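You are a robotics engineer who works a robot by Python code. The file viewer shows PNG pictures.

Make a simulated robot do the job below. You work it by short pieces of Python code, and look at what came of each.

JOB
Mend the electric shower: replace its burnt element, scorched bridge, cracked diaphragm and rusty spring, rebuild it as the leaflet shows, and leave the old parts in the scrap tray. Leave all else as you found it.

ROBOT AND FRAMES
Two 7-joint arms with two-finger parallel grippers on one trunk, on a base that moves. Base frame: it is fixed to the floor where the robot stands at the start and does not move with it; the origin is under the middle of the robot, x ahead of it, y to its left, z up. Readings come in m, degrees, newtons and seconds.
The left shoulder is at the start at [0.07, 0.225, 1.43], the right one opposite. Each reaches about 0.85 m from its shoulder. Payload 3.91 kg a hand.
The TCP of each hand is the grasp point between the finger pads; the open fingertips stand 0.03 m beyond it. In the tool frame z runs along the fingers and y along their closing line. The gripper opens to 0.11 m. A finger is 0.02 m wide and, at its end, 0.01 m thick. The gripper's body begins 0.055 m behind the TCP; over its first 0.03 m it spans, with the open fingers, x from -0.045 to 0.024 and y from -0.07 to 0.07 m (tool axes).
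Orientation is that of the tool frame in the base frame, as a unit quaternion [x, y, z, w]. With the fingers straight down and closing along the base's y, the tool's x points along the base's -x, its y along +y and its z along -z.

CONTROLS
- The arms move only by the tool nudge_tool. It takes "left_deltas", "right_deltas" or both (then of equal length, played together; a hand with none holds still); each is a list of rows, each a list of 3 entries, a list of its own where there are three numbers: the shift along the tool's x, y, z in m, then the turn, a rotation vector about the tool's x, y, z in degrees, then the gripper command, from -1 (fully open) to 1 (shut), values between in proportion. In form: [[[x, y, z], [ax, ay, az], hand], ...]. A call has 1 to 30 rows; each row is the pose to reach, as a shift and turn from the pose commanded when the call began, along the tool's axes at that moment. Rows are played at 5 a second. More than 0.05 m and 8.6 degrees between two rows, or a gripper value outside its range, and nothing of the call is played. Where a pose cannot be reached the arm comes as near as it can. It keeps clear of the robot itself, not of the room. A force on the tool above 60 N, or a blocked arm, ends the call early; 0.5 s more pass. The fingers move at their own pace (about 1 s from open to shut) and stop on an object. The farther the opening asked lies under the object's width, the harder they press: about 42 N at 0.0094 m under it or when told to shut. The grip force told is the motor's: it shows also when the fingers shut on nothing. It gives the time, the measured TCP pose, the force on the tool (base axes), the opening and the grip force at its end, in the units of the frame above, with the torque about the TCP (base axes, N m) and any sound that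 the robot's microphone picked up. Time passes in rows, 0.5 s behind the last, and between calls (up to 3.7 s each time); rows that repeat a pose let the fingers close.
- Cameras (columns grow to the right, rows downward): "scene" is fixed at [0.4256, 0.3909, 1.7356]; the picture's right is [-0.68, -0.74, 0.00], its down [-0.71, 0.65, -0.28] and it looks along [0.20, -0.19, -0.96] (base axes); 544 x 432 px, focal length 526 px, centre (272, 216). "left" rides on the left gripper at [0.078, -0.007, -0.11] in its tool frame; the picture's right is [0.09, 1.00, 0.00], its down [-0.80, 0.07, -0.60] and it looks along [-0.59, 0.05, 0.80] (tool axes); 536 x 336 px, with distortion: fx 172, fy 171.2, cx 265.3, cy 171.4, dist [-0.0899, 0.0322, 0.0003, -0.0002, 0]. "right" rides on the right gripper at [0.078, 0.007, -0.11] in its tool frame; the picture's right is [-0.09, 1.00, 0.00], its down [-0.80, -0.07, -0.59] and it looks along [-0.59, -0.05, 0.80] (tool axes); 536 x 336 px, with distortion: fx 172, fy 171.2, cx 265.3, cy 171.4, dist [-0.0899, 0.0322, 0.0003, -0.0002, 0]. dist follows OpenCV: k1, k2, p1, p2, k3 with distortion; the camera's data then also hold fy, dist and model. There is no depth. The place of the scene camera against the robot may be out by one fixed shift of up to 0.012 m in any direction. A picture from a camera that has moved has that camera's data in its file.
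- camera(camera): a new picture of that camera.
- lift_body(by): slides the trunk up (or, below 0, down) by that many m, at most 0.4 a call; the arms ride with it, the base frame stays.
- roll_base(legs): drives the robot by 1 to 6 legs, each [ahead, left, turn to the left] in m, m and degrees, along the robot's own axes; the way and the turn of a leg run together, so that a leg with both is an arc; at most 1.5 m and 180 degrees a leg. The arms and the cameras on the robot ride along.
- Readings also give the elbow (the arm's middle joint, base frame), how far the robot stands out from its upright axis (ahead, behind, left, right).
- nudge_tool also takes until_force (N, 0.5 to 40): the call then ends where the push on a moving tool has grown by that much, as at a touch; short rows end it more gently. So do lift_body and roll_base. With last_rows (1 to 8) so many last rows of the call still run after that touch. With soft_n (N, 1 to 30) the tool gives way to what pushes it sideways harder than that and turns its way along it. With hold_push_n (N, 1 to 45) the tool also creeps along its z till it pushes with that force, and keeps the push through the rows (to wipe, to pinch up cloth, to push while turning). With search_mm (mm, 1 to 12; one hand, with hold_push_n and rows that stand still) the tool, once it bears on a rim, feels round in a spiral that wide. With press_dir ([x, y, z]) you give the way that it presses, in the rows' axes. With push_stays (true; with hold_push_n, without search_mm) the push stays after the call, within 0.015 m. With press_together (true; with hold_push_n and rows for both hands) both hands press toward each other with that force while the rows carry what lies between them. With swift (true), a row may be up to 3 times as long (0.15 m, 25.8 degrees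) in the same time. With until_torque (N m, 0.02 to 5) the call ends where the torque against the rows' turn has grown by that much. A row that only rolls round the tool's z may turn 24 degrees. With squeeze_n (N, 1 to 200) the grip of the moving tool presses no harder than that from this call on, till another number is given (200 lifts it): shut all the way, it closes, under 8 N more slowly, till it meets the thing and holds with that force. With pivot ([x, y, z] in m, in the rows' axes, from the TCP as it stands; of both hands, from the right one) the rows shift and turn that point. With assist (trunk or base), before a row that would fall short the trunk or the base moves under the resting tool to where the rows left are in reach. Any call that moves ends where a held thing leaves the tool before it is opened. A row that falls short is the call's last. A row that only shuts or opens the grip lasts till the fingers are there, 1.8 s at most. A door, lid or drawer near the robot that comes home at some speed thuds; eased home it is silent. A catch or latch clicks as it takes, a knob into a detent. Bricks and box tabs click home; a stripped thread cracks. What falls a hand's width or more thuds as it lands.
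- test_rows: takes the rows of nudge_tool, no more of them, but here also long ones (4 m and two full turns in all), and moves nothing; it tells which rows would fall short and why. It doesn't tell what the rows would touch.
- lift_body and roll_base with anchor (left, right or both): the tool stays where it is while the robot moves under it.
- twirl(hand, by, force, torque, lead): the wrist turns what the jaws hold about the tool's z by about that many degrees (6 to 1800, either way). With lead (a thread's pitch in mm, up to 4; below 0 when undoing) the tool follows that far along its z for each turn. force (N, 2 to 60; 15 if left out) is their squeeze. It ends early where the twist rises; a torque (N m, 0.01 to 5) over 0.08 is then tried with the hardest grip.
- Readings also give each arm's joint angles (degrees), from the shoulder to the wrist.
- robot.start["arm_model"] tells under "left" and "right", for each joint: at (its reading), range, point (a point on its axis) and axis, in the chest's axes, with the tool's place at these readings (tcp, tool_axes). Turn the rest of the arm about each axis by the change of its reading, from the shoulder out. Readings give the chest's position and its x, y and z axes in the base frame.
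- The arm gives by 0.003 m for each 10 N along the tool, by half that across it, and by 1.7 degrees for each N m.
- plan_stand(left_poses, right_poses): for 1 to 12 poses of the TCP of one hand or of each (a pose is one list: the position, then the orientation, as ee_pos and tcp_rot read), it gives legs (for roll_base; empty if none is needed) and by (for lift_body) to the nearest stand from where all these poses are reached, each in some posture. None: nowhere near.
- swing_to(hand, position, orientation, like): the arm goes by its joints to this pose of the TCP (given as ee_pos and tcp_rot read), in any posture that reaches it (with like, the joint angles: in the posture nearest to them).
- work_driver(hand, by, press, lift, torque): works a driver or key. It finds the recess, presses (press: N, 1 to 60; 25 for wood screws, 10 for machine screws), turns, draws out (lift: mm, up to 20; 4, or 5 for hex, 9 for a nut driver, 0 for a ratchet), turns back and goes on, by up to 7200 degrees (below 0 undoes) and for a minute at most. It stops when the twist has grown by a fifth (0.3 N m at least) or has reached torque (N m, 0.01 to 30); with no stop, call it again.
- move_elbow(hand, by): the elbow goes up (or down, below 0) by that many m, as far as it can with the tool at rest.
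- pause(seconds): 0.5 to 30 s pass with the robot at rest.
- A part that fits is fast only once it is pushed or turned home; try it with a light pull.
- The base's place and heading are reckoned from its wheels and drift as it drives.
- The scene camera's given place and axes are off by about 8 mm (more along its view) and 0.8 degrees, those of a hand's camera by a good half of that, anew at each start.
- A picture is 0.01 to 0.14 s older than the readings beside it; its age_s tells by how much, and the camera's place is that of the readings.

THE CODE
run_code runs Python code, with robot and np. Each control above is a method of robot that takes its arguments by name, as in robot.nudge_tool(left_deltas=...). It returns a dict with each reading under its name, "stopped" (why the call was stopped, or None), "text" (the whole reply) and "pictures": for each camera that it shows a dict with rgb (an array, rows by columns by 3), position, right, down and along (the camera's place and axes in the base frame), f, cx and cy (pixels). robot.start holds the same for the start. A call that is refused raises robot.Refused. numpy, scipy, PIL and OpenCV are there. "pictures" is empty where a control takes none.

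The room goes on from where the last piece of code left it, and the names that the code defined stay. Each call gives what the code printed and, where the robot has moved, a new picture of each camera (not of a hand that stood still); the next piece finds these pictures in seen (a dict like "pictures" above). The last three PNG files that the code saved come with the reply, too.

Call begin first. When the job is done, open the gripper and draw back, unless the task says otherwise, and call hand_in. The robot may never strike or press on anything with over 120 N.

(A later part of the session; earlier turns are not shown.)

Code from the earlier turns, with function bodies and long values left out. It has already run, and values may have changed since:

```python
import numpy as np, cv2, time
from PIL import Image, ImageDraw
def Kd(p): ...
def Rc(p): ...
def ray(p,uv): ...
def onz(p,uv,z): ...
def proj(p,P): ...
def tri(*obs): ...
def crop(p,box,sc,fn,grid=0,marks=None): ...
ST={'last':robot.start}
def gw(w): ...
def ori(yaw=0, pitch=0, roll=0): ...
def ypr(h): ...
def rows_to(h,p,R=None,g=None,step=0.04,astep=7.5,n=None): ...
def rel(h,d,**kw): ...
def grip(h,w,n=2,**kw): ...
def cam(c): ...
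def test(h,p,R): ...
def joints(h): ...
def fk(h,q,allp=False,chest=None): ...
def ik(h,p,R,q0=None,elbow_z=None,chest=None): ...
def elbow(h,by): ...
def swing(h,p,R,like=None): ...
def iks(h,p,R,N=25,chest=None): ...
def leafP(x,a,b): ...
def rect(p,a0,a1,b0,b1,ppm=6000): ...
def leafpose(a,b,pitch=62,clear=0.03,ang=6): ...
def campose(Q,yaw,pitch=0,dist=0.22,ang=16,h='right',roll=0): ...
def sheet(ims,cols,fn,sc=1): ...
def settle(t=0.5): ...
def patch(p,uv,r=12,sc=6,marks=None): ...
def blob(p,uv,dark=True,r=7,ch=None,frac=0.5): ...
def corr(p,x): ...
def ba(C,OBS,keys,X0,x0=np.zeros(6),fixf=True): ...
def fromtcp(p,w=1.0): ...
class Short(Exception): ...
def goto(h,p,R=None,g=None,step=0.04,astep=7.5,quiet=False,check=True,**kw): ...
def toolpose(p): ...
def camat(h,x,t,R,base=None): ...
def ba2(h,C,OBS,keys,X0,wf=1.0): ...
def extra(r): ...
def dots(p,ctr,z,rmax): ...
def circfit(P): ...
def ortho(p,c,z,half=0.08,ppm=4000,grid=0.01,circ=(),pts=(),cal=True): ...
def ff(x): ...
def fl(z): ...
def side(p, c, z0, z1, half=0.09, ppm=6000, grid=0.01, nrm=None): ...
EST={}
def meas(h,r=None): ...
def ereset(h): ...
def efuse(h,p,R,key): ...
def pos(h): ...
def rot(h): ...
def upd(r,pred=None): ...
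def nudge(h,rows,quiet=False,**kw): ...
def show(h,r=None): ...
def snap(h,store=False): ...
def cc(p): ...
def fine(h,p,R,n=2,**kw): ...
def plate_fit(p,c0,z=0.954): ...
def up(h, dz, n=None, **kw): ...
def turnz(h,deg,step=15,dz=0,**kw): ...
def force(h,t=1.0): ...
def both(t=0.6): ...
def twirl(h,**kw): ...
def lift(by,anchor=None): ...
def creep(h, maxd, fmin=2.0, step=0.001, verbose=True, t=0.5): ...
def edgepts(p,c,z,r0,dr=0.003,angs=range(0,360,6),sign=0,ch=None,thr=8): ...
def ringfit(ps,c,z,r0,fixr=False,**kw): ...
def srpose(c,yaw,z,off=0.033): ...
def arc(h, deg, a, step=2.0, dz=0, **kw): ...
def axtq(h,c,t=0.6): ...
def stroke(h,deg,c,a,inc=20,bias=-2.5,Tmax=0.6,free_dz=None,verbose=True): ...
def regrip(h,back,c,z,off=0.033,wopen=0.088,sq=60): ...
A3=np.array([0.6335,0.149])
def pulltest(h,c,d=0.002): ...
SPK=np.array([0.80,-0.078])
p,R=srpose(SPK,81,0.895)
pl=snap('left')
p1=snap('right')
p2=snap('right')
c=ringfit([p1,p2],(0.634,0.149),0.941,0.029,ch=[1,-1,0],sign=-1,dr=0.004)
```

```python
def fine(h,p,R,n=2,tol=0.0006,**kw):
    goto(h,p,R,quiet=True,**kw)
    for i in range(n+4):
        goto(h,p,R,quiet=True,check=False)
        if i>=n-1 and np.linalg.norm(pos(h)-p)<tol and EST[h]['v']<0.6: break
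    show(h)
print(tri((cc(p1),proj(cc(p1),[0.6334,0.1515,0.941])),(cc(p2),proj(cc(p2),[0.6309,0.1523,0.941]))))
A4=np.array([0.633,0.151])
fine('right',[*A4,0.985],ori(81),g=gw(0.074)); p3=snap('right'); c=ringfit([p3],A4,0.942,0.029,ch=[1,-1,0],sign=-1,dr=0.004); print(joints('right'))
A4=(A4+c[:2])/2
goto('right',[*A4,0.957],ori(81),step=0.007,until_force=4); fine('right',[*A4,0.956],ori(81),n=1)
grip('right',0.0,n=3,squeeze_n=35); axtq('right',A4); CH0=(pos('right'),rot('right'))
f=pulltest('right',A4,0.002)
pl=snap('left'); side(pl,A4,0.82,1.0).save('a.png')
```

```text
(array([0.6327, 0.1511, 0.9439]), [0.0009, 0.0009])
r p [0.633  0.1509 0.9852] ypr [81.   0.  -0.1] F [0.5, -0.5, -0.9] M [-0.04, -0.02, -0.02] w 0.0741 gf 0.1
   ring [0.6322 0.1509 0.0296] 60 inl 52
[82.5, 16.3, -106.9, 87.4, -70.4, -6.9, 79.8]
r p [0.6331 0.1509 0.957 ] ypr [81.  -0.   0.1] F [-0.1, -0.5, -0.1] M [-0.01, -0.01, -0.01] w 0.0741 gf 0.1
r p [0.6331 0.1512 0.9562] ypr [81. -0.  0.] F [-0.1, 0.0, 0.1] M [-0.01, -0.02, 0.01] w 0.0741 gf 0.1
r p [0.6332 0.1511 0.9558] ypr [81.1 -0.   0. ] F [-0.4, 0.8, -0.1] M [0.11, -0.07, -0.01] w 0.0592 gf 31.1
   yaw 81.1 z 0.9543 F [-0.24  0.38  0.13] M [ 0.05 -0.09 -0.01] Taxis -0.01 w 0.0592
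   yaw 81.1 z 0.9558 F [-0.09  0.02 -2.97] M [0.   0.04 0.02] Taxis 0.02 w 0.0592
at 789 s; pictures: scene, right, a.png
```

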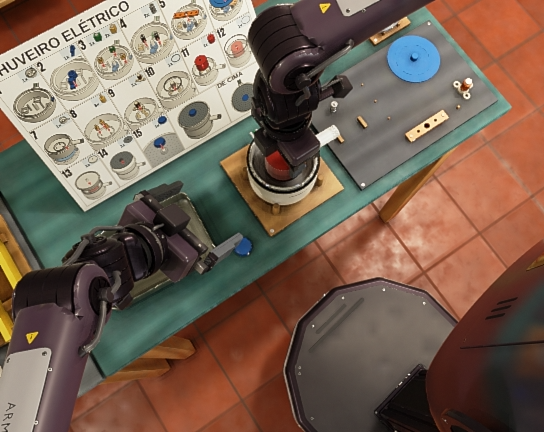

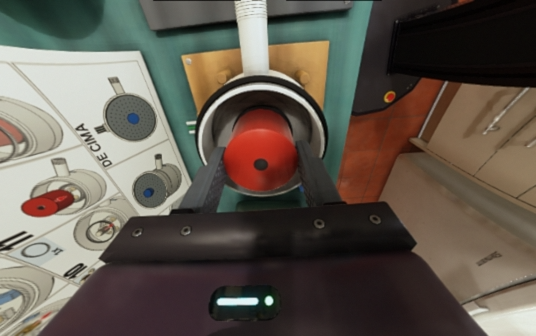

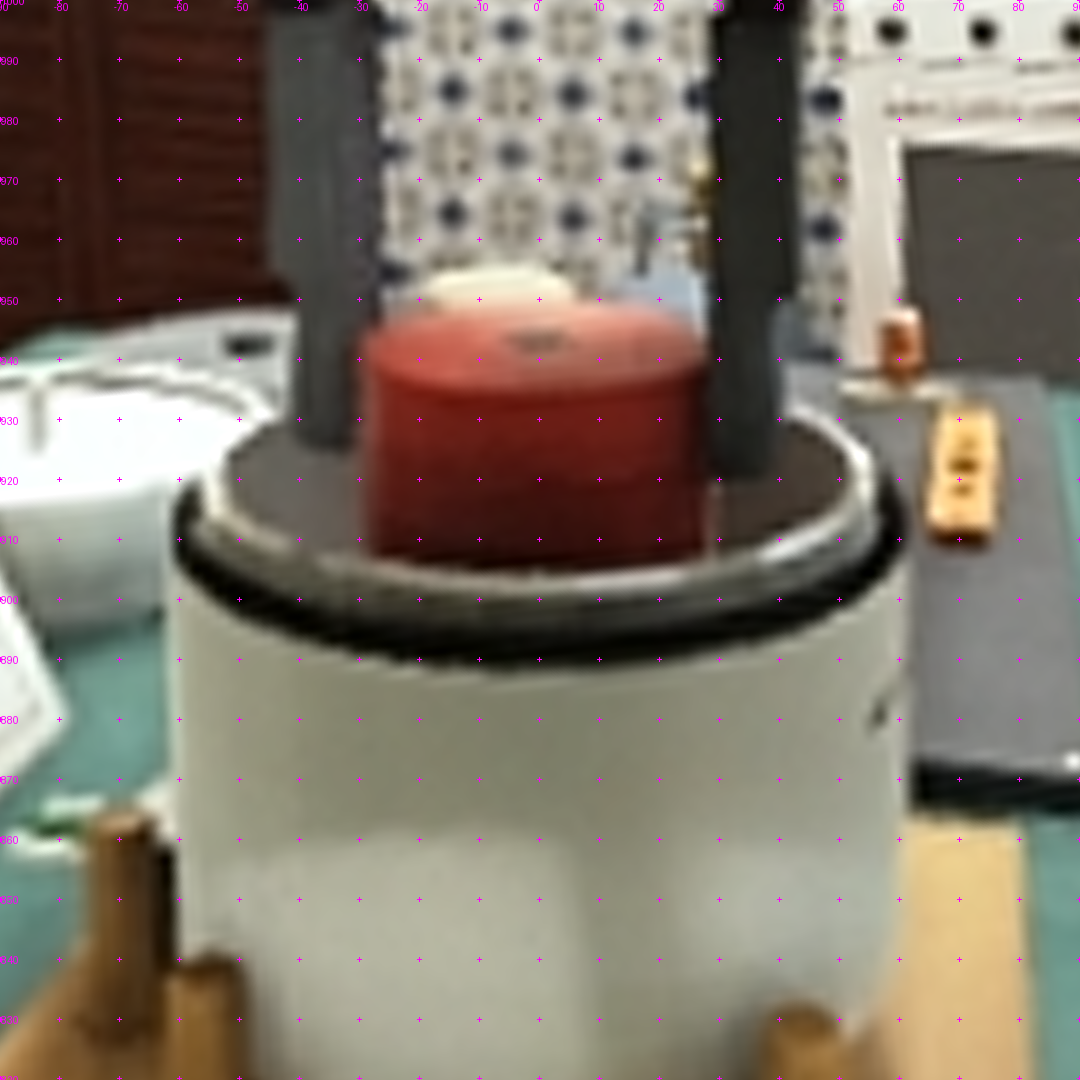

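```python
up('right',-0.0015,quiet=True); axtq('right',A4); totc=0
for d in (2,2,2,2,4,4,4,5,5,10,10):
    arc('right',d,[0,0,0],step=1.5,quiet=True); totc+=d; T,F=axtq('right',A4)
    if abs(T)>1.0: break
print(totc)
```

```text
yaw 81.1 z 0.9547 F [-1.18 -0.82 -2.43] M [-0.06  0.09  0.02] Taxis 0.02 w 0.0592
   yaw 82.9 z 0.9570 F [-1.33 -2.39 -2.37] M [-0.21  0.14 -0.17] Taxis -0.17 w 0.0592
   yaw 84.0 z 0.9574 F [-0.19 -3.3  -1.77] M [-0.17  0.12 -0.29] Taxis -0.29 w 0.0592
   yaw 86.0 z 0.9555 F [-0.12 -3.27 -1.92] M [-0.2   0.11 -0.33] Taxis -0.33 w 0.0592
   yaw 87.9 z 0.9554 F [-0.37 -2.64  0.39] M [-0.13  0.12 -0.3 ] Taxis -0.30 w 0.0592
   yaw 92.0 z 0.9551 F [ 0.22 -2.53 -2.51] M [-0.1   0.1  -0.26] Taxis -0.26 w 0.0592
   yaw 96.1 z 0.9551 F [-1.71 -1.64 -0.51] M [-0.11  0.12 -0.24] Taxis -0.24 w 0.0592
   yaw 100.2 z 0.9551 F [-2.87 -2.2   0.14] M [-0.17  0.21 -0.21] Taxis -0.21 w 0.0592
   yaw 105.3 z 0.9560 F [-1.08 -2.86  0.22] M [-0.06  0.19 -0.18] Taxis -0.18 w 0.0592
   yaw 110.3 z 0.9560 F [-1.48 -3.07 -0.41] M [-0.17  0.17 -0.1 ] Taxis -0.10 w 0.0592
   yaw 120.4 z 0.9559 F [-2.12 -2.01 -0.08] M [-0.07  0.33 -0.1 ] Taxis -0.10 w 0.0592
   yaw 130.5 z 0.9558 F [-1.4  -2.13 -0.03] M [-0.12  0.2  -0.09] Taxis -0.09 w 0.0592
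50
at 807 s; pictures: scene, right
```

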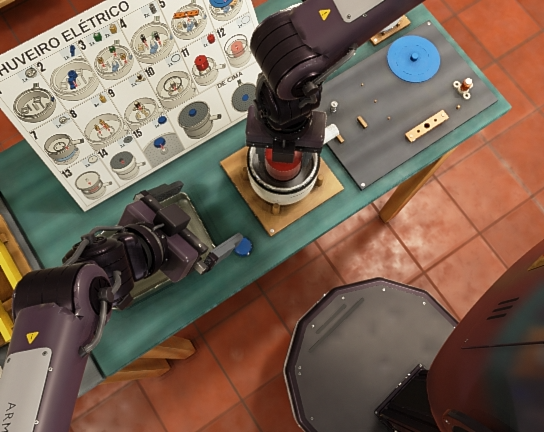

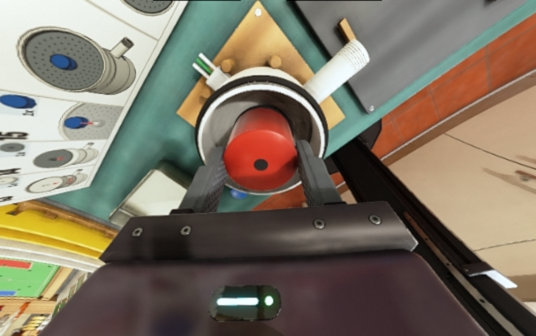

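```python
d,log=stroke('right',190,A4,[0,0,0],bias=-2.0,inc=27.2); totc+=d; print(totc,joints('right'))
f=pulltest('right',A4,0.002)
if f<-2.5:
    up('right',-0.002,quiet=True); axtq('right',A4)
    regrip('right',-300,A4,0.9572,off=0,wopen=0.072,sq=35)
    d,log=stroke('right',300,A4,[0,0,0],bias=-2.0,inc=30); totc+=d; print(totc,joints('right'))
pl=snap('left'); side(pl,A4,0.86,1.0).save('a.png')
```

```text
yaw 130.6 z 0.9557 F [-1.76 -2.2   0.05] M [-0.13  0.27 -0.07] Taxis -0.07 w 0.0592
   yaw 157.8 z 0.9566 F [-0.61 -1.75  0.02] M [-0.12  0.15 -0.02] Taxis -0.02 w 0.0592
   yaw -175.0 z 0.9568 F [-0.92 -1.54 -3.67] M [-0.12  0.15  0.01] Taxis 0.01 w 0.0592
   yaw -147.6 z 0.9559 F [-0.44 -1.22 -4.26] M [-0.1   0.01 -0.04] Taxis -0.04 w 0.0592
   yaw -120.4 z 0.9559 F [ 0.68 -1.11 -0.66] M [ 0.02 -0.02 -0.03] Taxis -0.03 w 0.0592
   yaw -93.2 z 0.9560 F [-0.44  0.41 -2.9 ] M [0.1  0.07 0.01] Taxis 0.01 w 0.0592
   yaw -65.9 z 0.9570 F [-1.26 -1.57 -3.87] M [-0.1   0.14  0.  ] Taxis 0.00 w 0.0592
   yaw -39.2 z 0.9560 F [-0.44 -1.13 -1.19] M [-0.04  0.09  0.03] Taxis 0.03 w 0.0592
240.0 [96.7, 4.1, -135.6, 87.3, -44.7, 8.7, -146.7]
   yaw -39.1 z 0.9576 F [-0.81 -0.98 -5.09] M [-0.15  0.15 -0.04] Taxis -0.04 w 0.0592
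   yaw -39.1 z 0.9568 F [-0.92 -1.97 -0.71] M [-0.11  0.14 -0.04] Taxis -0.04 w 0.0592
r p [0.6326 0.1511 0.9586] ypr [21.2 -0.  -0. ] F [-0.2, 0.1, -0.2] M [0.04, -0.02, 0.02] w 0.072 gf 0.1
r p [0.6323 0.1512 0.9571] ypr [21.1 -0.  -0. ] F [0.7, 0.6, 0.0] M [0.0, -0.03, 0.02] w 0.072 gf 0.0
r p [0.6324 0.1511 0.9571] ypr [21.2  0.  -0. ] F [-0.9, -1.1, -0.4] M [-0.01, -0.03, -0.01] w 0.0589 gf 33.1
[71.8, 16.5, -98.2, 81.3, -73.7, -15.5, 132.5]
   yaw 21.2 z 0.9569 F [-0.78 -1.66 -0.02] M [0.   0.02 0.01] Taxis 0.01 w 0.0589
   yaw 51.1 z 0.9579 F [-0.08 -0.62 -1.4 ] M [-0.08 -0.04  0.  ] Taxis -0.00 w 0.0589
   yaw 81.1 z 0.9597 F [-0.3   0.03 -4.57] M [0.01 0.   0.  ] Taxis -0.00 w 0.0589
   yaw 111.2 z 0.9567 F [-0.11 -0.62 -4.  ] M [-0.04  0.05  0.01] Taxis 0.01 w 0.0589
   yaw 141.1 z 0.9568 F [-0.21 -0.78 -4.2 ] M [-0.04  0.02 -0.02] Taxis -0.02 w 0.0589
   yaw 171.2 z 0.9569 F [-0.48 -1.16 -0.94] M [-0.12  0.15 -0.02] Taxis -0.02 w 0.0589
   yaw -158.8 z 0.9580 F [-0.31 -1.28 -1.31] M [-0.21  0.06 -0.02] Taxis -0.02 w 0.0589
   yaw -128.8 z 0.9580 F [-0.17 -1.49  2.08] M [-0.02 -0.04 -0.06] Taxis -0.06 w 0.0589
   yaw -98.9 z 0.9582 F [ 0.49  0.45 -1.14] M [ 0.   -0.05  0.03] Taxis 0.03 w 0.0589
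   yaw -68.8 z 0.9583 F [ 0.34  0.42 -1.86] M [-0.07  0.03  0.03] Taxis 0.03 w 0.0589
   yaw -38.8 z 0.9583 F [-1.1  -0.71  1.88] M [-0.07 -0.02  0.  ] Taxis 0.00 w 0.0589
540.0 [95.2, 5.5, -132.8, 87.2, -47.9, 6.7, -148.7]
at 869 s; pictures: scene, right, a.png
```

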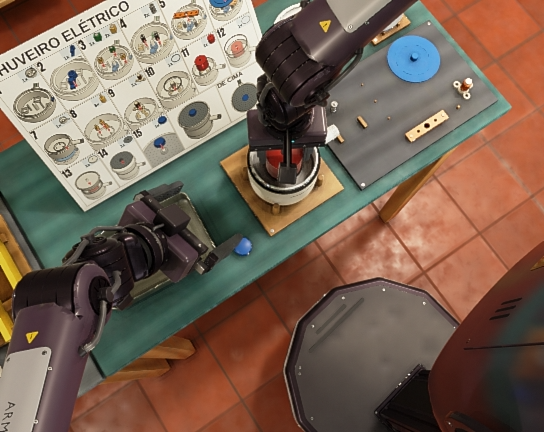

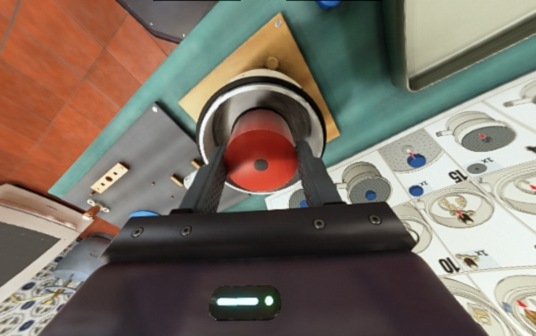

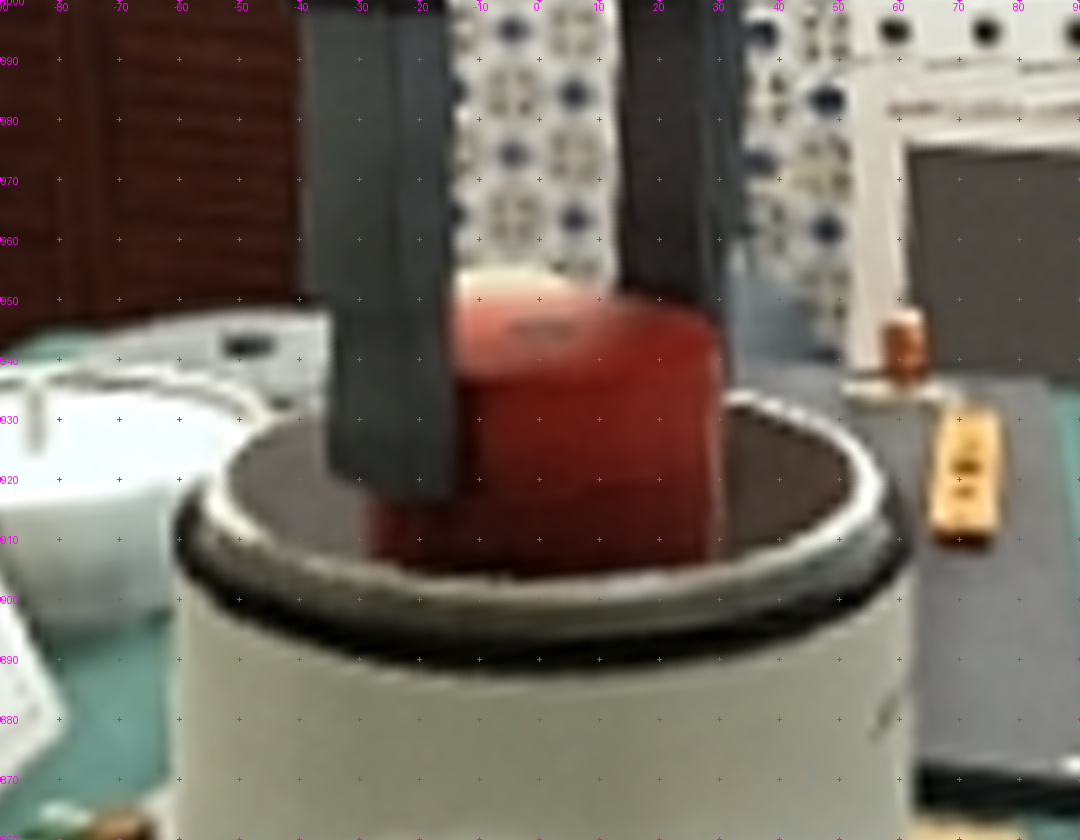

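```python
f=pulltest('right',A4,0.0025)
if f<-2.5:
    up('right',-0.0018,quiet=True); axtq('right',A4)
    regrip('right',-300,A4,0.9588,off=0,wopen=0.072,sq=35)
    d,log=stroke('right',300,A4,[0,0,0],bias=-2.0,inc=30); totc+=d; print(totc,joints('right'))
    f=pulltest('right',A4,0.002)
pl=snap('left'); side(pl,A4,0.86,1.0).save('a.png')
```

```text
yaw -38.9 z 0.9593 F [ 0.36  0.06 -4.22] M [0.02 0.01 0.01] Taxis 0.01 w 0.0589
   yaw -38.9 z 0.9577 F [ 0.25  0.16 -2.57] M [-0.04 -0.1  -0.01] Taxis -0.01 w 0.0589
r p [0.6328 0.1513 0.9606] ypr [21.1  0.   0.1] F [-0.3, -0.6, 0.0] M [-0.01, 0.0, -0.01] w 0.0721 gf 0.1
r p [0.6325 0.1511 0.9586] ypr [21.1 -0.  -0. ] F [0.5, -0.1, -0.2] M [0.01, 0.04, -0.01] w 0.0721 gf 0.0
r p [0.6325 0.1511 0.9585] ypr [21.1 -0.1 -0.1] F [-0.8, -1.2, -0.7] M [0.0, 0.02, -0.05] w 0.059 gf 33.4
[74.1, 16.0, -100.8, 81.7, -72.8, -13.1, 134.1]
   yaw 21.1 z 0.9581 F [-0.59  0.01  0.14] M [-0.04  0.07  0.01] Taxis 0.01 w 0.059
   yaw 51.2 z 0.9583 F [-0.94 -0.33 -0.31] M [0.02 0.   0.02] Taxis 0.02 w 0.059
   yaw 81.2 z 0.9584 F [-1.18 -1.73  2.2 ] M [ 0.01 -0.01 -0.01] Taxis -0.01 w 0.059
   yaw 111.2 z 0.9587 F [-0.72 -0.31 -0.14] M [0.   0.04 0.01] Taxis 0.01 w 0.059
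   yaw 141.2 z 0.9588 F [ 0.34 -0.33 -3.78] M [ 0.   -0.03 -0.05] Taxis -0.05 w 0.059
   yaw 171.1 z 0.9586 F [-0.11 -0.61 -3.47] M [ 0.01  0.02 -0.04] Taxis -0.04 w 0.059
   yaw -158.9 z 0.9587 F [-0.04 -1.06 -1.67] M [-0.01  0.02 -0.03] Taxis -0.03 w 0.059
   yaw -128.8 z 0.9583 F [ 0.24 -0.01 -0.44] M [ 0.01 -0.01  0.02] Taxis 0.02 w 0.059
   yaw -98.7 z 0.9603 F [-0.12  0.25 -0.24] M [ 0.03 -0.04  0.  ] Taxis -0.00 w 0.059
   yaw -68.7 z 0.9601 F [-0.25  0.02 -0.51] M [ 0.03 -0.05  0.01] Taxis 0.01 w 0.059
   yaw -38.8 z 0.9599 F [-0.77 -0.67 -0.48] M [-0.04  0.06  0.03] Taxis 0.03 w 0.059
840.0 [97.0, 3.9, -135.7, 87.7, -44.8, 8.5, -146.8]
   yaw -38.7 z 0.9638 F [-0.37 -0.16 -0.29] M [ 0.01 -0.03 -0.02] Taxis -0.02 w 0.059
at 913 s; pictures: scene, right, a.png
```

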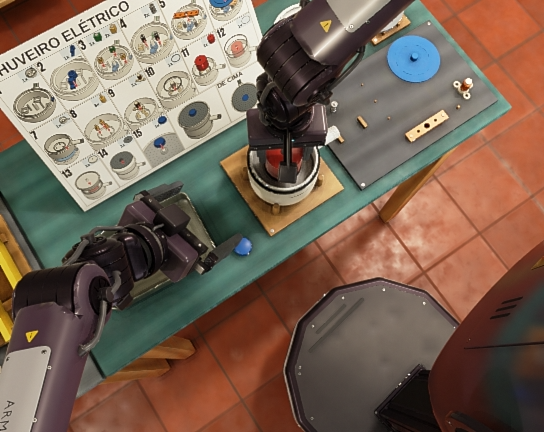

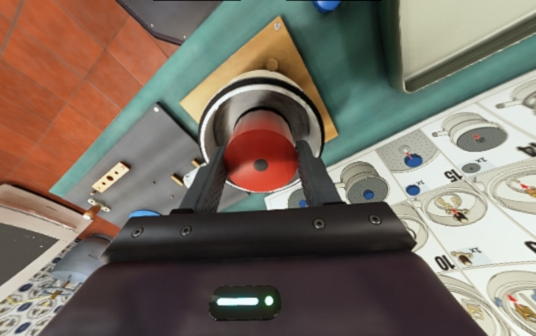

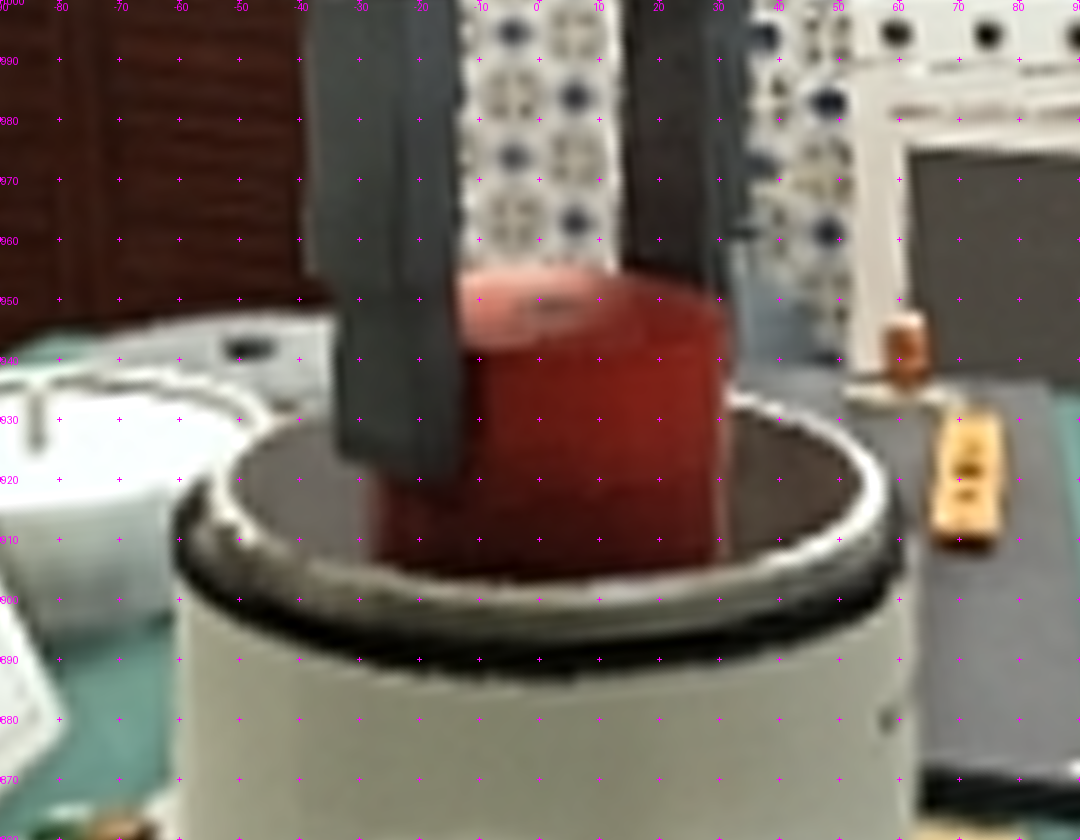

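```python
CH_off=(pos('right'),rot('right'))
up('right',0.015,until_force=4); up('right',0.06,until_force=5); force('right')
pl=snap('left'); side(pl,A4,0.86,1.04).save('a.png')
```

```text
r p [0.6297 0.1499 0.9784] ypr [-38.7  -0.2   0.2] F [-0.2, 0.0, 0.1] M [0.01, 0.01, 0.02] w 0.059 gf 33.1
r p [0.6312 0.1503 1.0379] ypr [-38.7  -0.2   0.2] F [-0.3, 0.5, -0.5] M [-0.04, 0.0, -0.03] w 0.059 gf 33.0
   mean F [0.2, -0.12, -0.43] M [0.05, 0.03, -0.02]
at 920 s; pictures: scene, right, a.png
```

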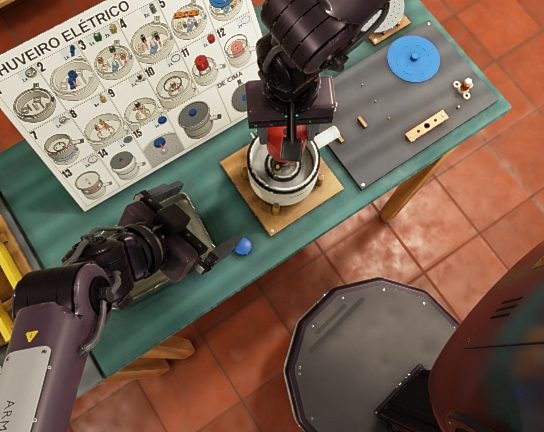

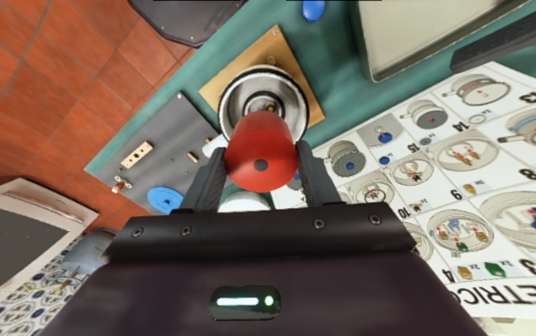

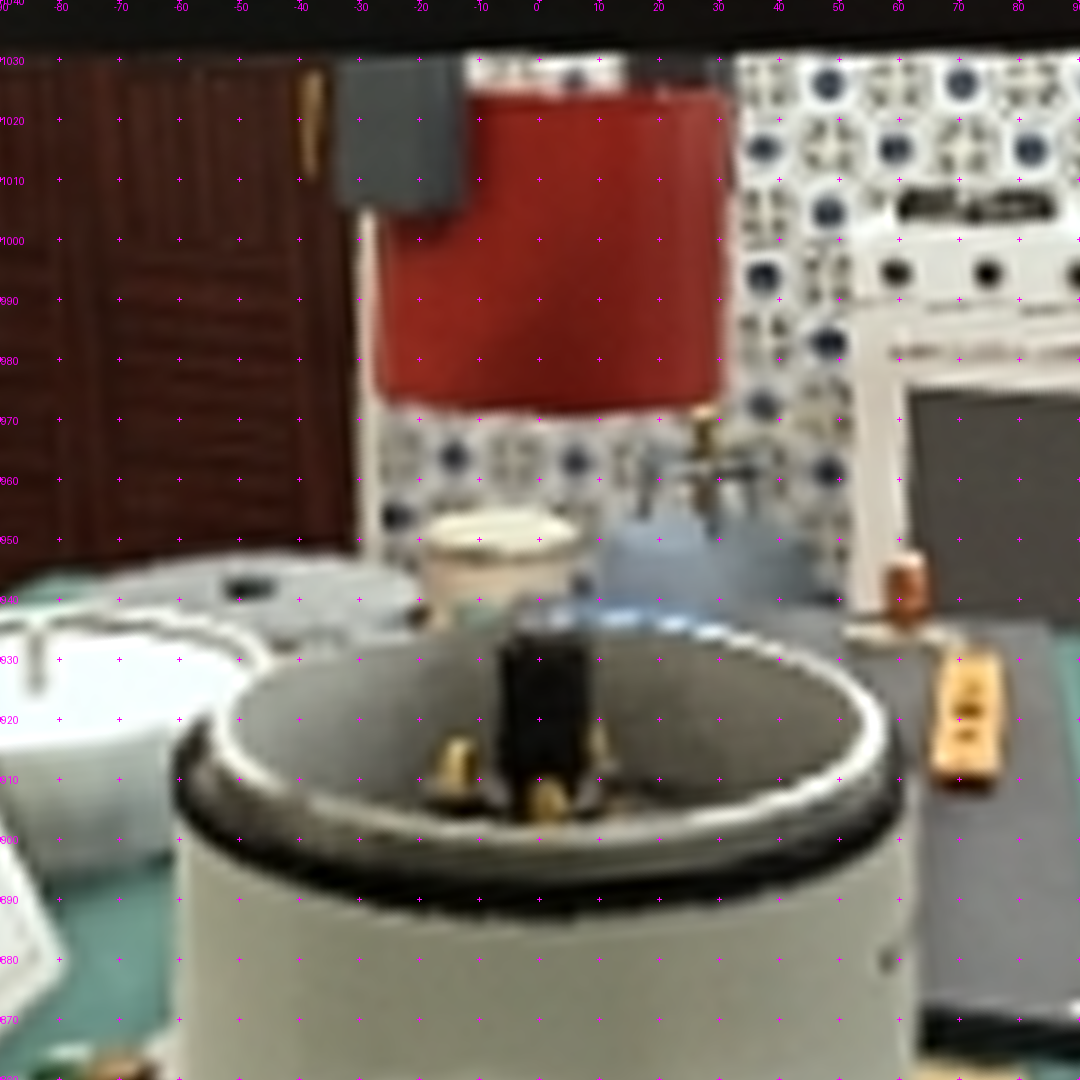

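```python
turnz('right',-120,step=10); turnz('right',-120,step=10)
CHK=np.array([0.552,0.0])
goto('right',[*CHK,1.03],ori(81),step=0.03); fine('right',[*CHK,0.902],ori(81),n=1,step=0.02); print(joints('right'))
ok,d=creep('right',0.018,1.8,step=0.0015)
if ok:
    CHP=(pos('right'),rot('right')); grip('right',0.076,n=3); ereset('right'); up('right',0.04); goto('right',[0.57,0.03,1.0],ori(81),step=0.03)
    fine('right',[0.633,0.15,1.0],ori(81),g=gw(0.06)); p1=snap('right')
    crop(p1,(190,50,330,180),7,'a.png',10)
```

```text
r p [0.6335 0.1514 1.0361] ypr [-158.9    0.1   -0.3] F [0.1, -0.4, -0.2] M [0.0, -0.02, 0.04] w 0.059 gf 33.0
r p [0.6311 0.1516 1.0378] ypr [81.2  0.1  0.2] F [-0.7, -0.1, -0.2] M [0.03, -0.02, -0.01] w 0.059 gf 33.3
r p [ 0.5528 -0.0022  1.0285] ypr [80.9  0.2  0.2] F [-1.0, 0.8, 0.2] M [0.02, 0.02, 0.0] w 0.059 gf 33.3
r p [ 0.5517 -0.0003  0.9019] ypr [81.  -0.  -0.1] F [0.0, -0.3, -0.2] M [-0.03, -0.03, 0.0] w 0.059 gf 32.8
[76.9, 41.1, -121.3, 102.6, -52.2, -18.1, 67.2]
   0.0015 [ 0.5512 -0.0006  0.9   ] [ 0.01 -0.21 -0.45] [-0.01, 0.01, 0.03]
   0.0030 [ 0.5512 -0.001   0.8988] [-0.17 -0.06 -0.3 ] [0.0, 0.0, 0.04]
   0.0045 [ 0.5514 -0.001   0.8973] [-0.1   0.44 -0.18] [0.02, 0.0, 0.0]
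   0.0060 [ 0.5513 -0.0009  0.8959] [ 0.09  0.18 -0.28] [-0.01, 0.0, 0.04]
   0.0075 [ 0.5513 -0.0006  0.8943] [ 0.11  0.3  -0.4 ] [-0.01, -0.01, 0.02]
   0.0090 [ 0.5511 -0.0007  0.8927] [ 0.01 -0.17 -0.4 ] [0.01, -0.06, 0.0]
   0.0105 [ 0.5512 -0.0006  0.8915] [-0.13  0.03 -0.57] [-0.02, -0.01, -0.01]
   0.0120 [ 0.5513 -0.0006  0.8901] [ 0.53 -0.17  2.26] [-0.08, 0.02, 0.01]
r p [ 0.5513 -0.0006  0.8901] ypr [81.1  0.  -0.2] F [-0.4, -0.2, 0.8] M [-0.03, 0.01, -0.01] w 0.0758 gf 0.0
r p [ 0.5494 -0.0014  0.9284] ypr [81.1 -0.1 -0.2] F [-0.2, -0.3, -0.5] M [-0.02, -0.03, 0.0] w 0.0758 gf 0.0
r p [0.5703 0.031  1.0005] ypr [81. -0. -0.] F [-0.8, 0.7, -0.9] M [-0.02, 0.04, -0.01] w 0.0758 gf 0.1
r p [0.6325 0.1498 0.9999] ypr [81. -0. -0.] F [-0.2, 0.8, -0.5] M [0.02, -0.03, -0.01] w 0.0595 gf 0.1
at 948 s; pictures: scene, right, a.png
```

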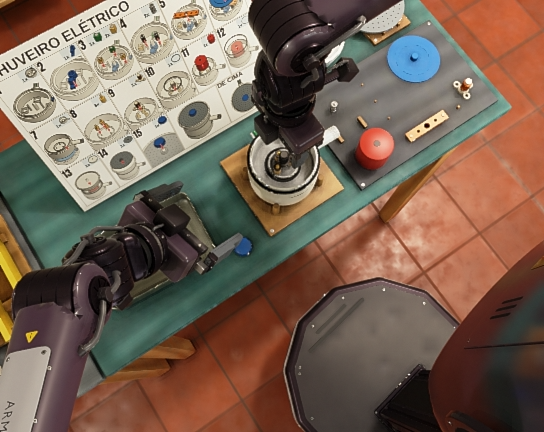

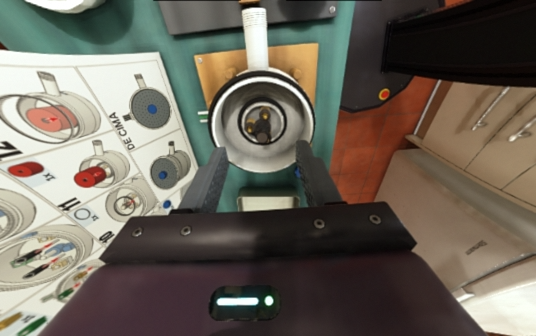

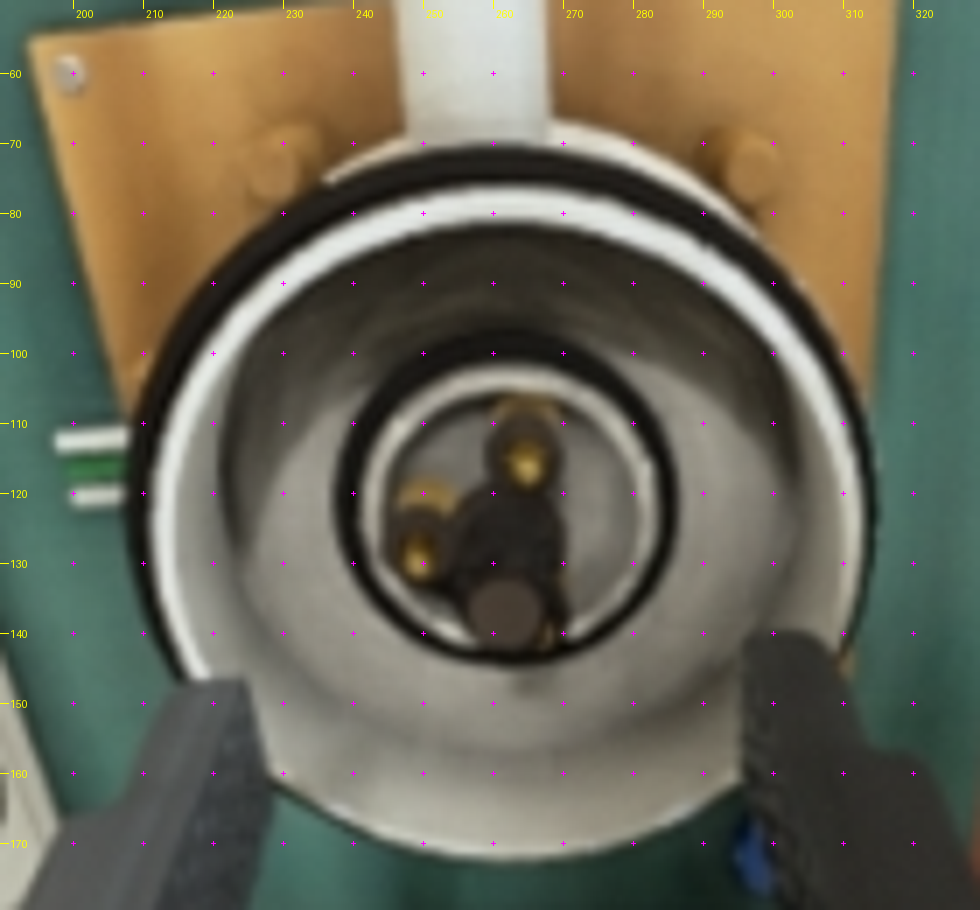

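```python
EV=[p1]
for yw in (171,261,321):
    fine('right',[0.633,0.15,0.98],ori(yw),n=1); EV.append(snap('right'))
def bright(im,g=0.55):
    a=np.asarray(im).astype(float)/255; return Image.fromarray((a**g*255).astype(np.uint8))
sheet([bright(ortho(p,(0.633,0.15),0.915,0.035,8000,0.005)) for p in EV],2,'a.png')
```

```text
r p [0.6332 0.15   0.9799] ypr [171.  -0.  -0.] F [0.2, 0.0, 0.5] M [0.01, 0.04, -0.02] w 0.0595 gf 0.1
r p [0.6326 0.15   0.9802] ypr [-99.  -0.   0.] F [-0.2, -0.4, 0.3] M [-0.04, -0.02, -0.01] w 0.0595 gf 0.1
r p [0.6332 0.15   0.9798] ypr [-39.   -0.1  -0.1] F [0.0, 0.3, -0.4] M [0.04, 0.03, -0.01] w 0.0595 gf 0.0
at 958 s; pictures: scene, right, a.png
```

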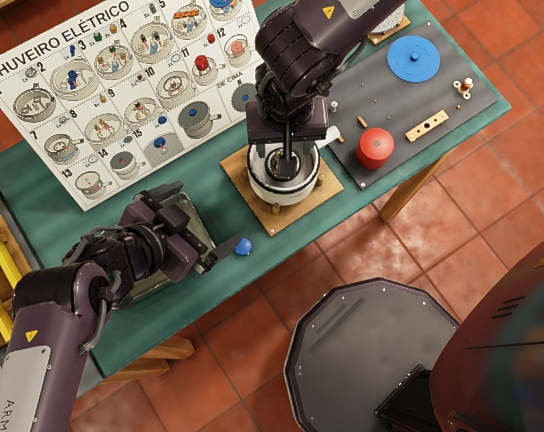

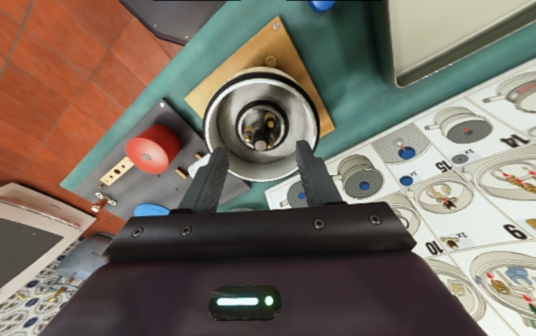

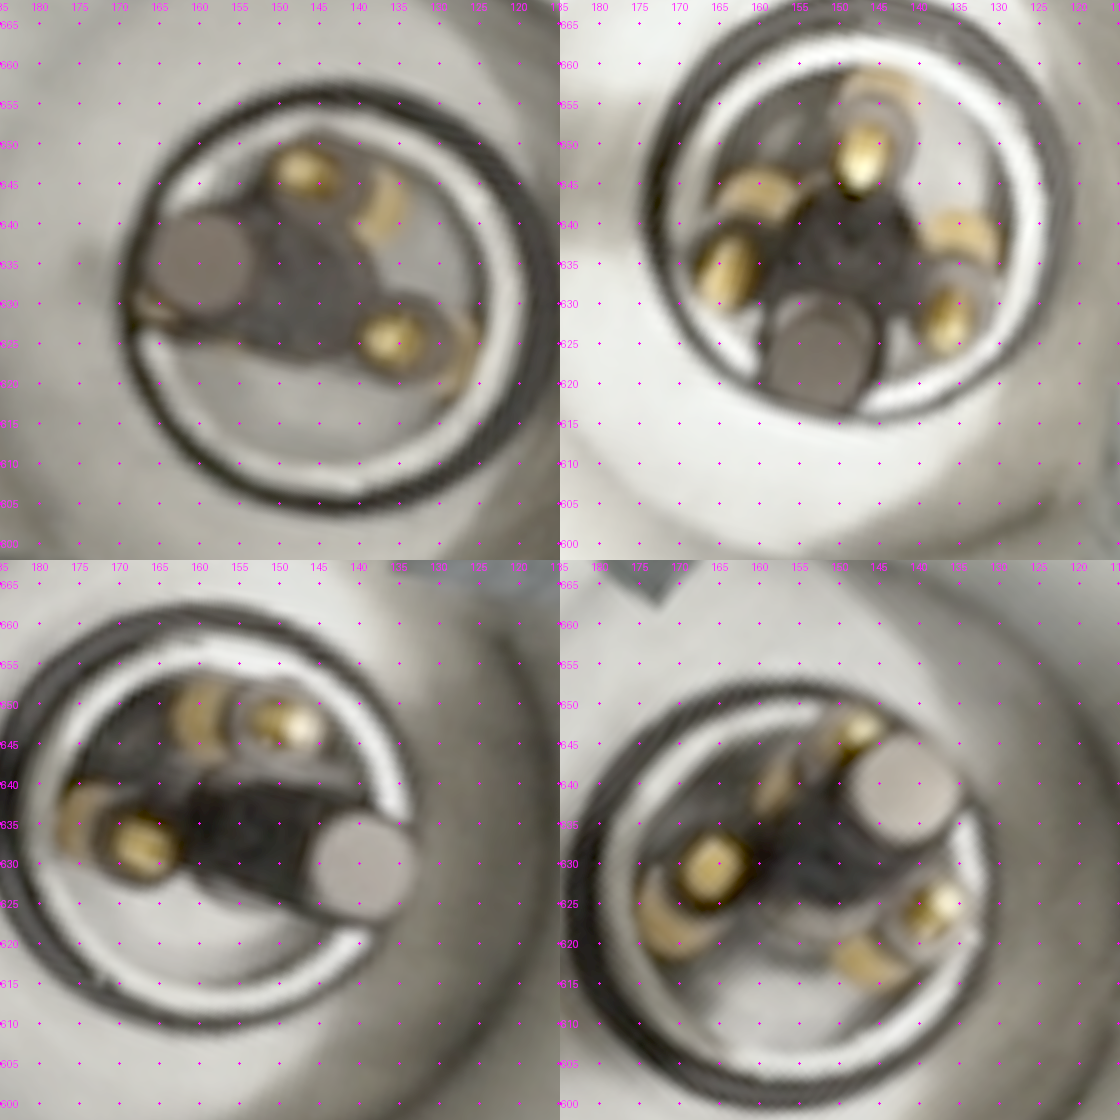

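```python
A5=np.array([0.6325,0.1503])
turnz('right',-75,step=10); fine('right',[*A5,0.975],ori(171),g=gw(0.03),n=1)
goto('right',[*A5,0.951],ori(171),step=0.007,until_force=4); fine('right',[*A5,0.9505],ori(171),n=1)
grip('right',0.0,n=3,squeeze_n=25); axtq('right',A5); EL0=(pos('right'),rot('right')); pe0=snap('right')
f=pulltest('right',A5,0.0015); f=pulltest('right',A5,0.0015)
pl=snap('left'); side(pl,A5,0.82,1.0).save('a.png'); bright(crop(pe0,(210,90,310,190),8,None,10)).save('b.png')
```

```text
r p [0.6331 0.1492 0.9784] ypr [-114.    -0.    -0.1] F [0.1, -0.4, -1.0] M [0.0, -0.01, 0.02] w 0.0595 gf 0.1
r p [0.6328 0.1502 0.9753] ypr [170.9  -0.1   0. ] F [-0.6, 0.1, 0.1] M [-0.01, -0.02, 0.02] w 0.0294 gf 0.1
r p [0.6325 0.1505 0.9508] ypr [171.   -0.1  -0. ] F [-0.2, -0.6, -1.2] M [0.04, 0.0, 0.03] w 0.0294 gf 0.1
r p [0.6327 0.1508 0.9504] ypr [171.    0.   -0.1] F [0.0, 0.3, -0.4] M [-0.03, 0.0, -0.03] w 0.0294 gf 0.0
r p [0.6326 0.1508 0.9509] ypr [170.9   0.   -0.1] F [0.0, 0.0, 1.7] M [0.08, 0.02, 0.02] w 0.0147 gf 21.8
   yaw 170.9 z 0.9521 F [0.21 0.63 2.11] M [ 0.06 -0.02  0.03] Taxis 0.03 w 0.0147
   yaw 170.8 z 0.9538 F [-0.15 -0.27 -0.08] M [-0.02 -0.01  0.  ] Taxis 0.00 w 0.0147
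   yaw 170.8 z 0.9536 F [ 0.23 -0.08 -0.3 ] M [-0.03  0.    0.01] Taxis 0.01 w 0.0147
at 972 s; pictures: scene, right, a.png, b.png
```

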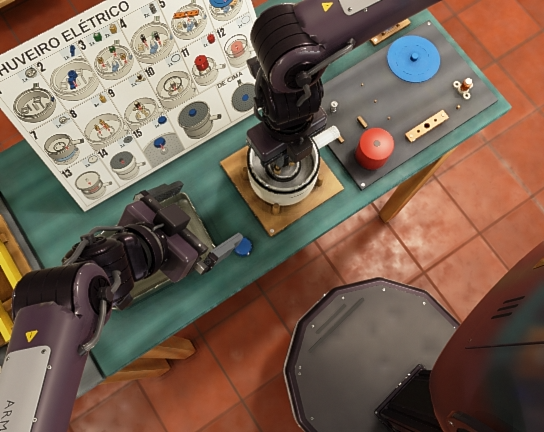

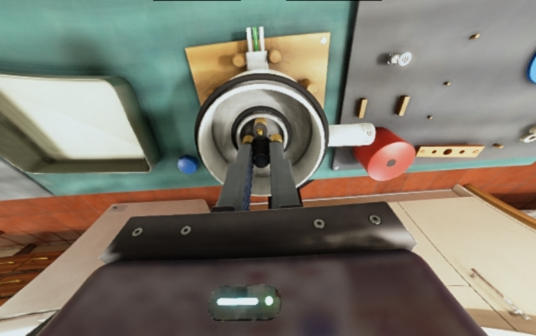

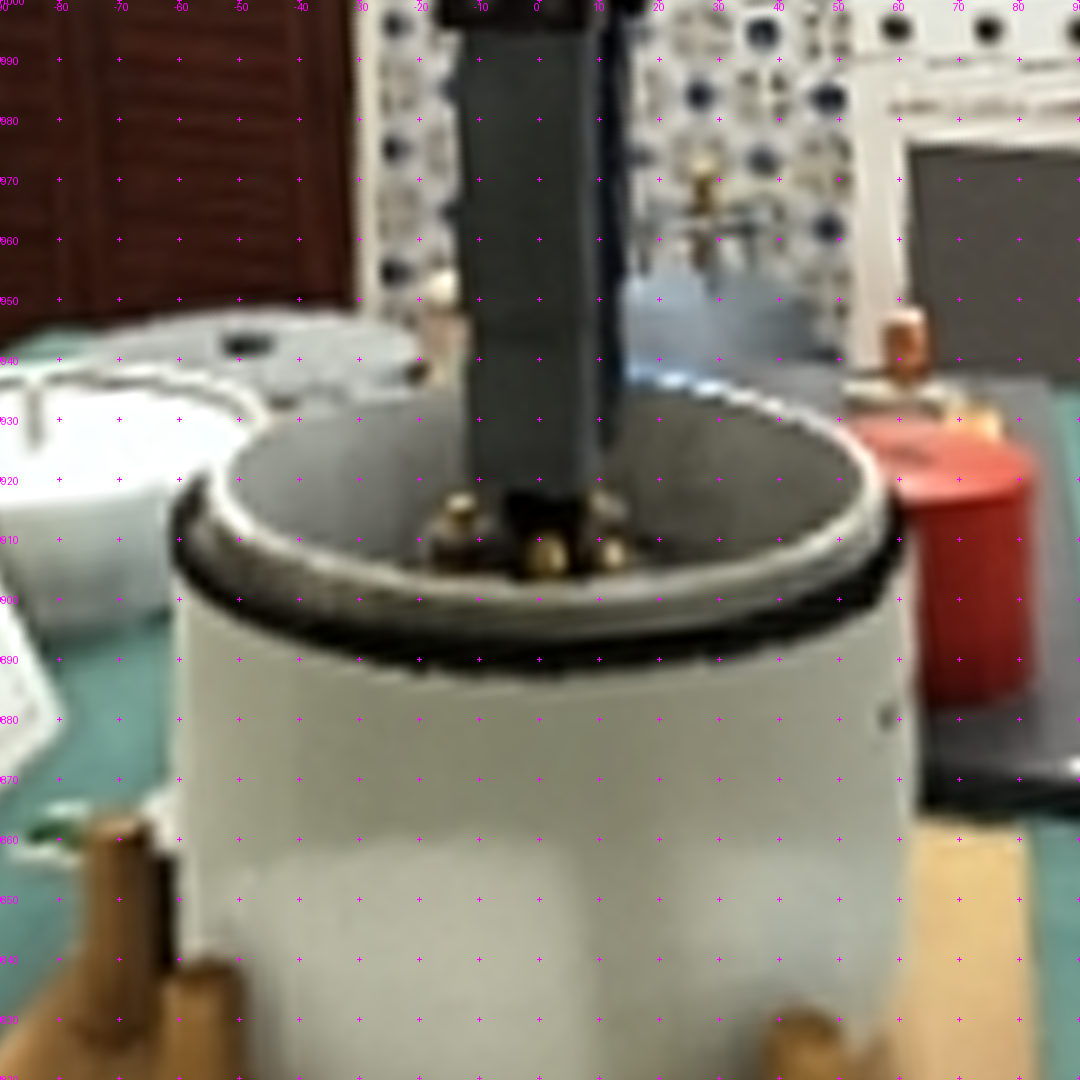

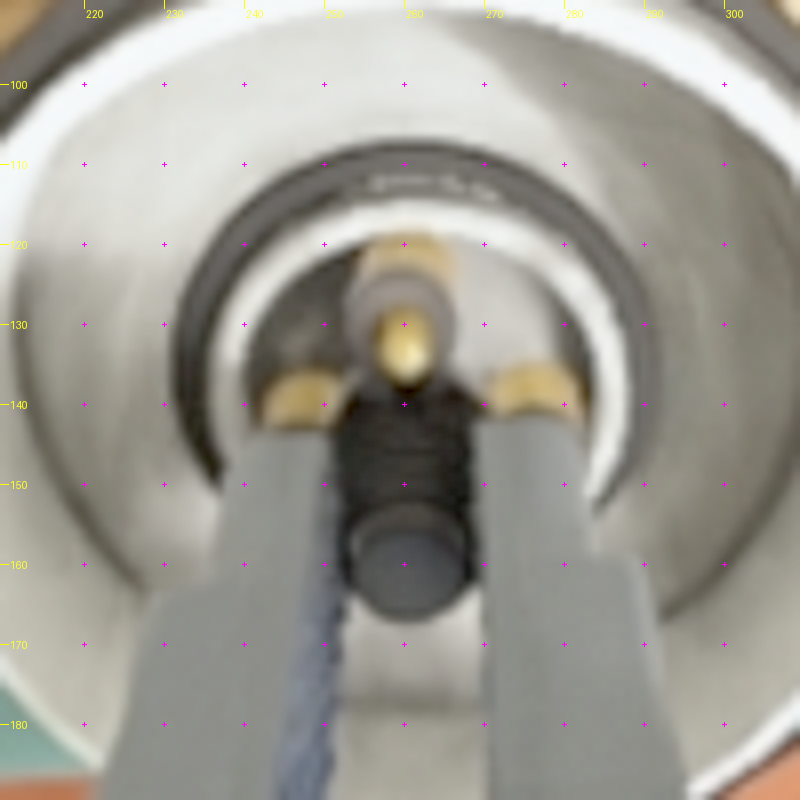

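```python
up('right',0.015,until_force=3); up('right',0.035); pe1=snap('right')
pl=snap('left'); side(pl,A5,0.88,1.0,0.06,9000).save('a.png')
goto('left',[0.56,0.56,1.08],ori(-85,35)); print(joints('left'),ST['last']['left_elbow'])
ta=np.array([0.235,0.972]); tb=np.array([0.972,-0.235]); tm=np.array([0.666,0.321])
E_t=tm+0.03*ta+0.022*tb
goto('right',[0.66,0.28,1.0],ori(171),step=0.03)
lift(-0.09,'both'); print(joints('right'))
test('right',[*E_t,0.865],ori(167))
```

```text
r p [0.6321 0.1505 0.9697] ypr [170.7  -0.1  -0.1] F [-0.2, 0.2, -0.2] M [-0.01, 0.01, -0.01] w 0.0147 gf 21.9
r p [0.6313 0.1513 1.0045] ypr [170.7  -0.1  -0.1] F [-0.1, -0.2, -0.3] M [0.02, 0.01, 0.02] w 0.0147 gf 21.7
l p [0.5629 0.5596 1.079 ] ypr [-85.   35.1   0.1] F [-0.3, -0.1, 0.5] M [0.0, 0.01, 0.0] w 0.1103 gf 0.1
[81.1, 90.3, -98.8, 101.8, -61.8, 29.8, 18.6] [0.2671, 0.7078, 1.3969]
r p [0.6596 0.2823 0.9985] ypr [171.3   0.1   0.1] F [0.0, -0.4, -0.3] M [0.0, 0.0, 0.01] w 0.0147 gf 21.5
l p [0.5619 0.5605 1.0789] ypr [-85.  35.   0.] F [0.2, -0.2, -0.2] M [-0.02, 0.0, -0.01] w 0.1103 gf 0.1
r p [0.6595 0.2823 0.9983] ypr [171.2   0.1   0.2] F [-0.3, -0.1, -0.5] M [0.0, 0.0, 0.02] w 0.0147 gf 21.5
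[-0.807, 0.133]
[87.8, -7.5, -97.1, 63.2, -82.9, 1.1, -10.4]
right hand would fall short: row 3, 4 (row 3: the arm would meet the robot's body; short by 0.035 m and 1.0 degrees; no clear posture reaches the last pose from here; it does with the base 0.071 m ahead and 0.071 to the left; it does with the tool turned by [15.0, -3.0, 0.0] degrees about the base axes; with assist the robot looks for a place from which the rows are in reach)
at 983 s; pictures: scene, right, left, a.png
```

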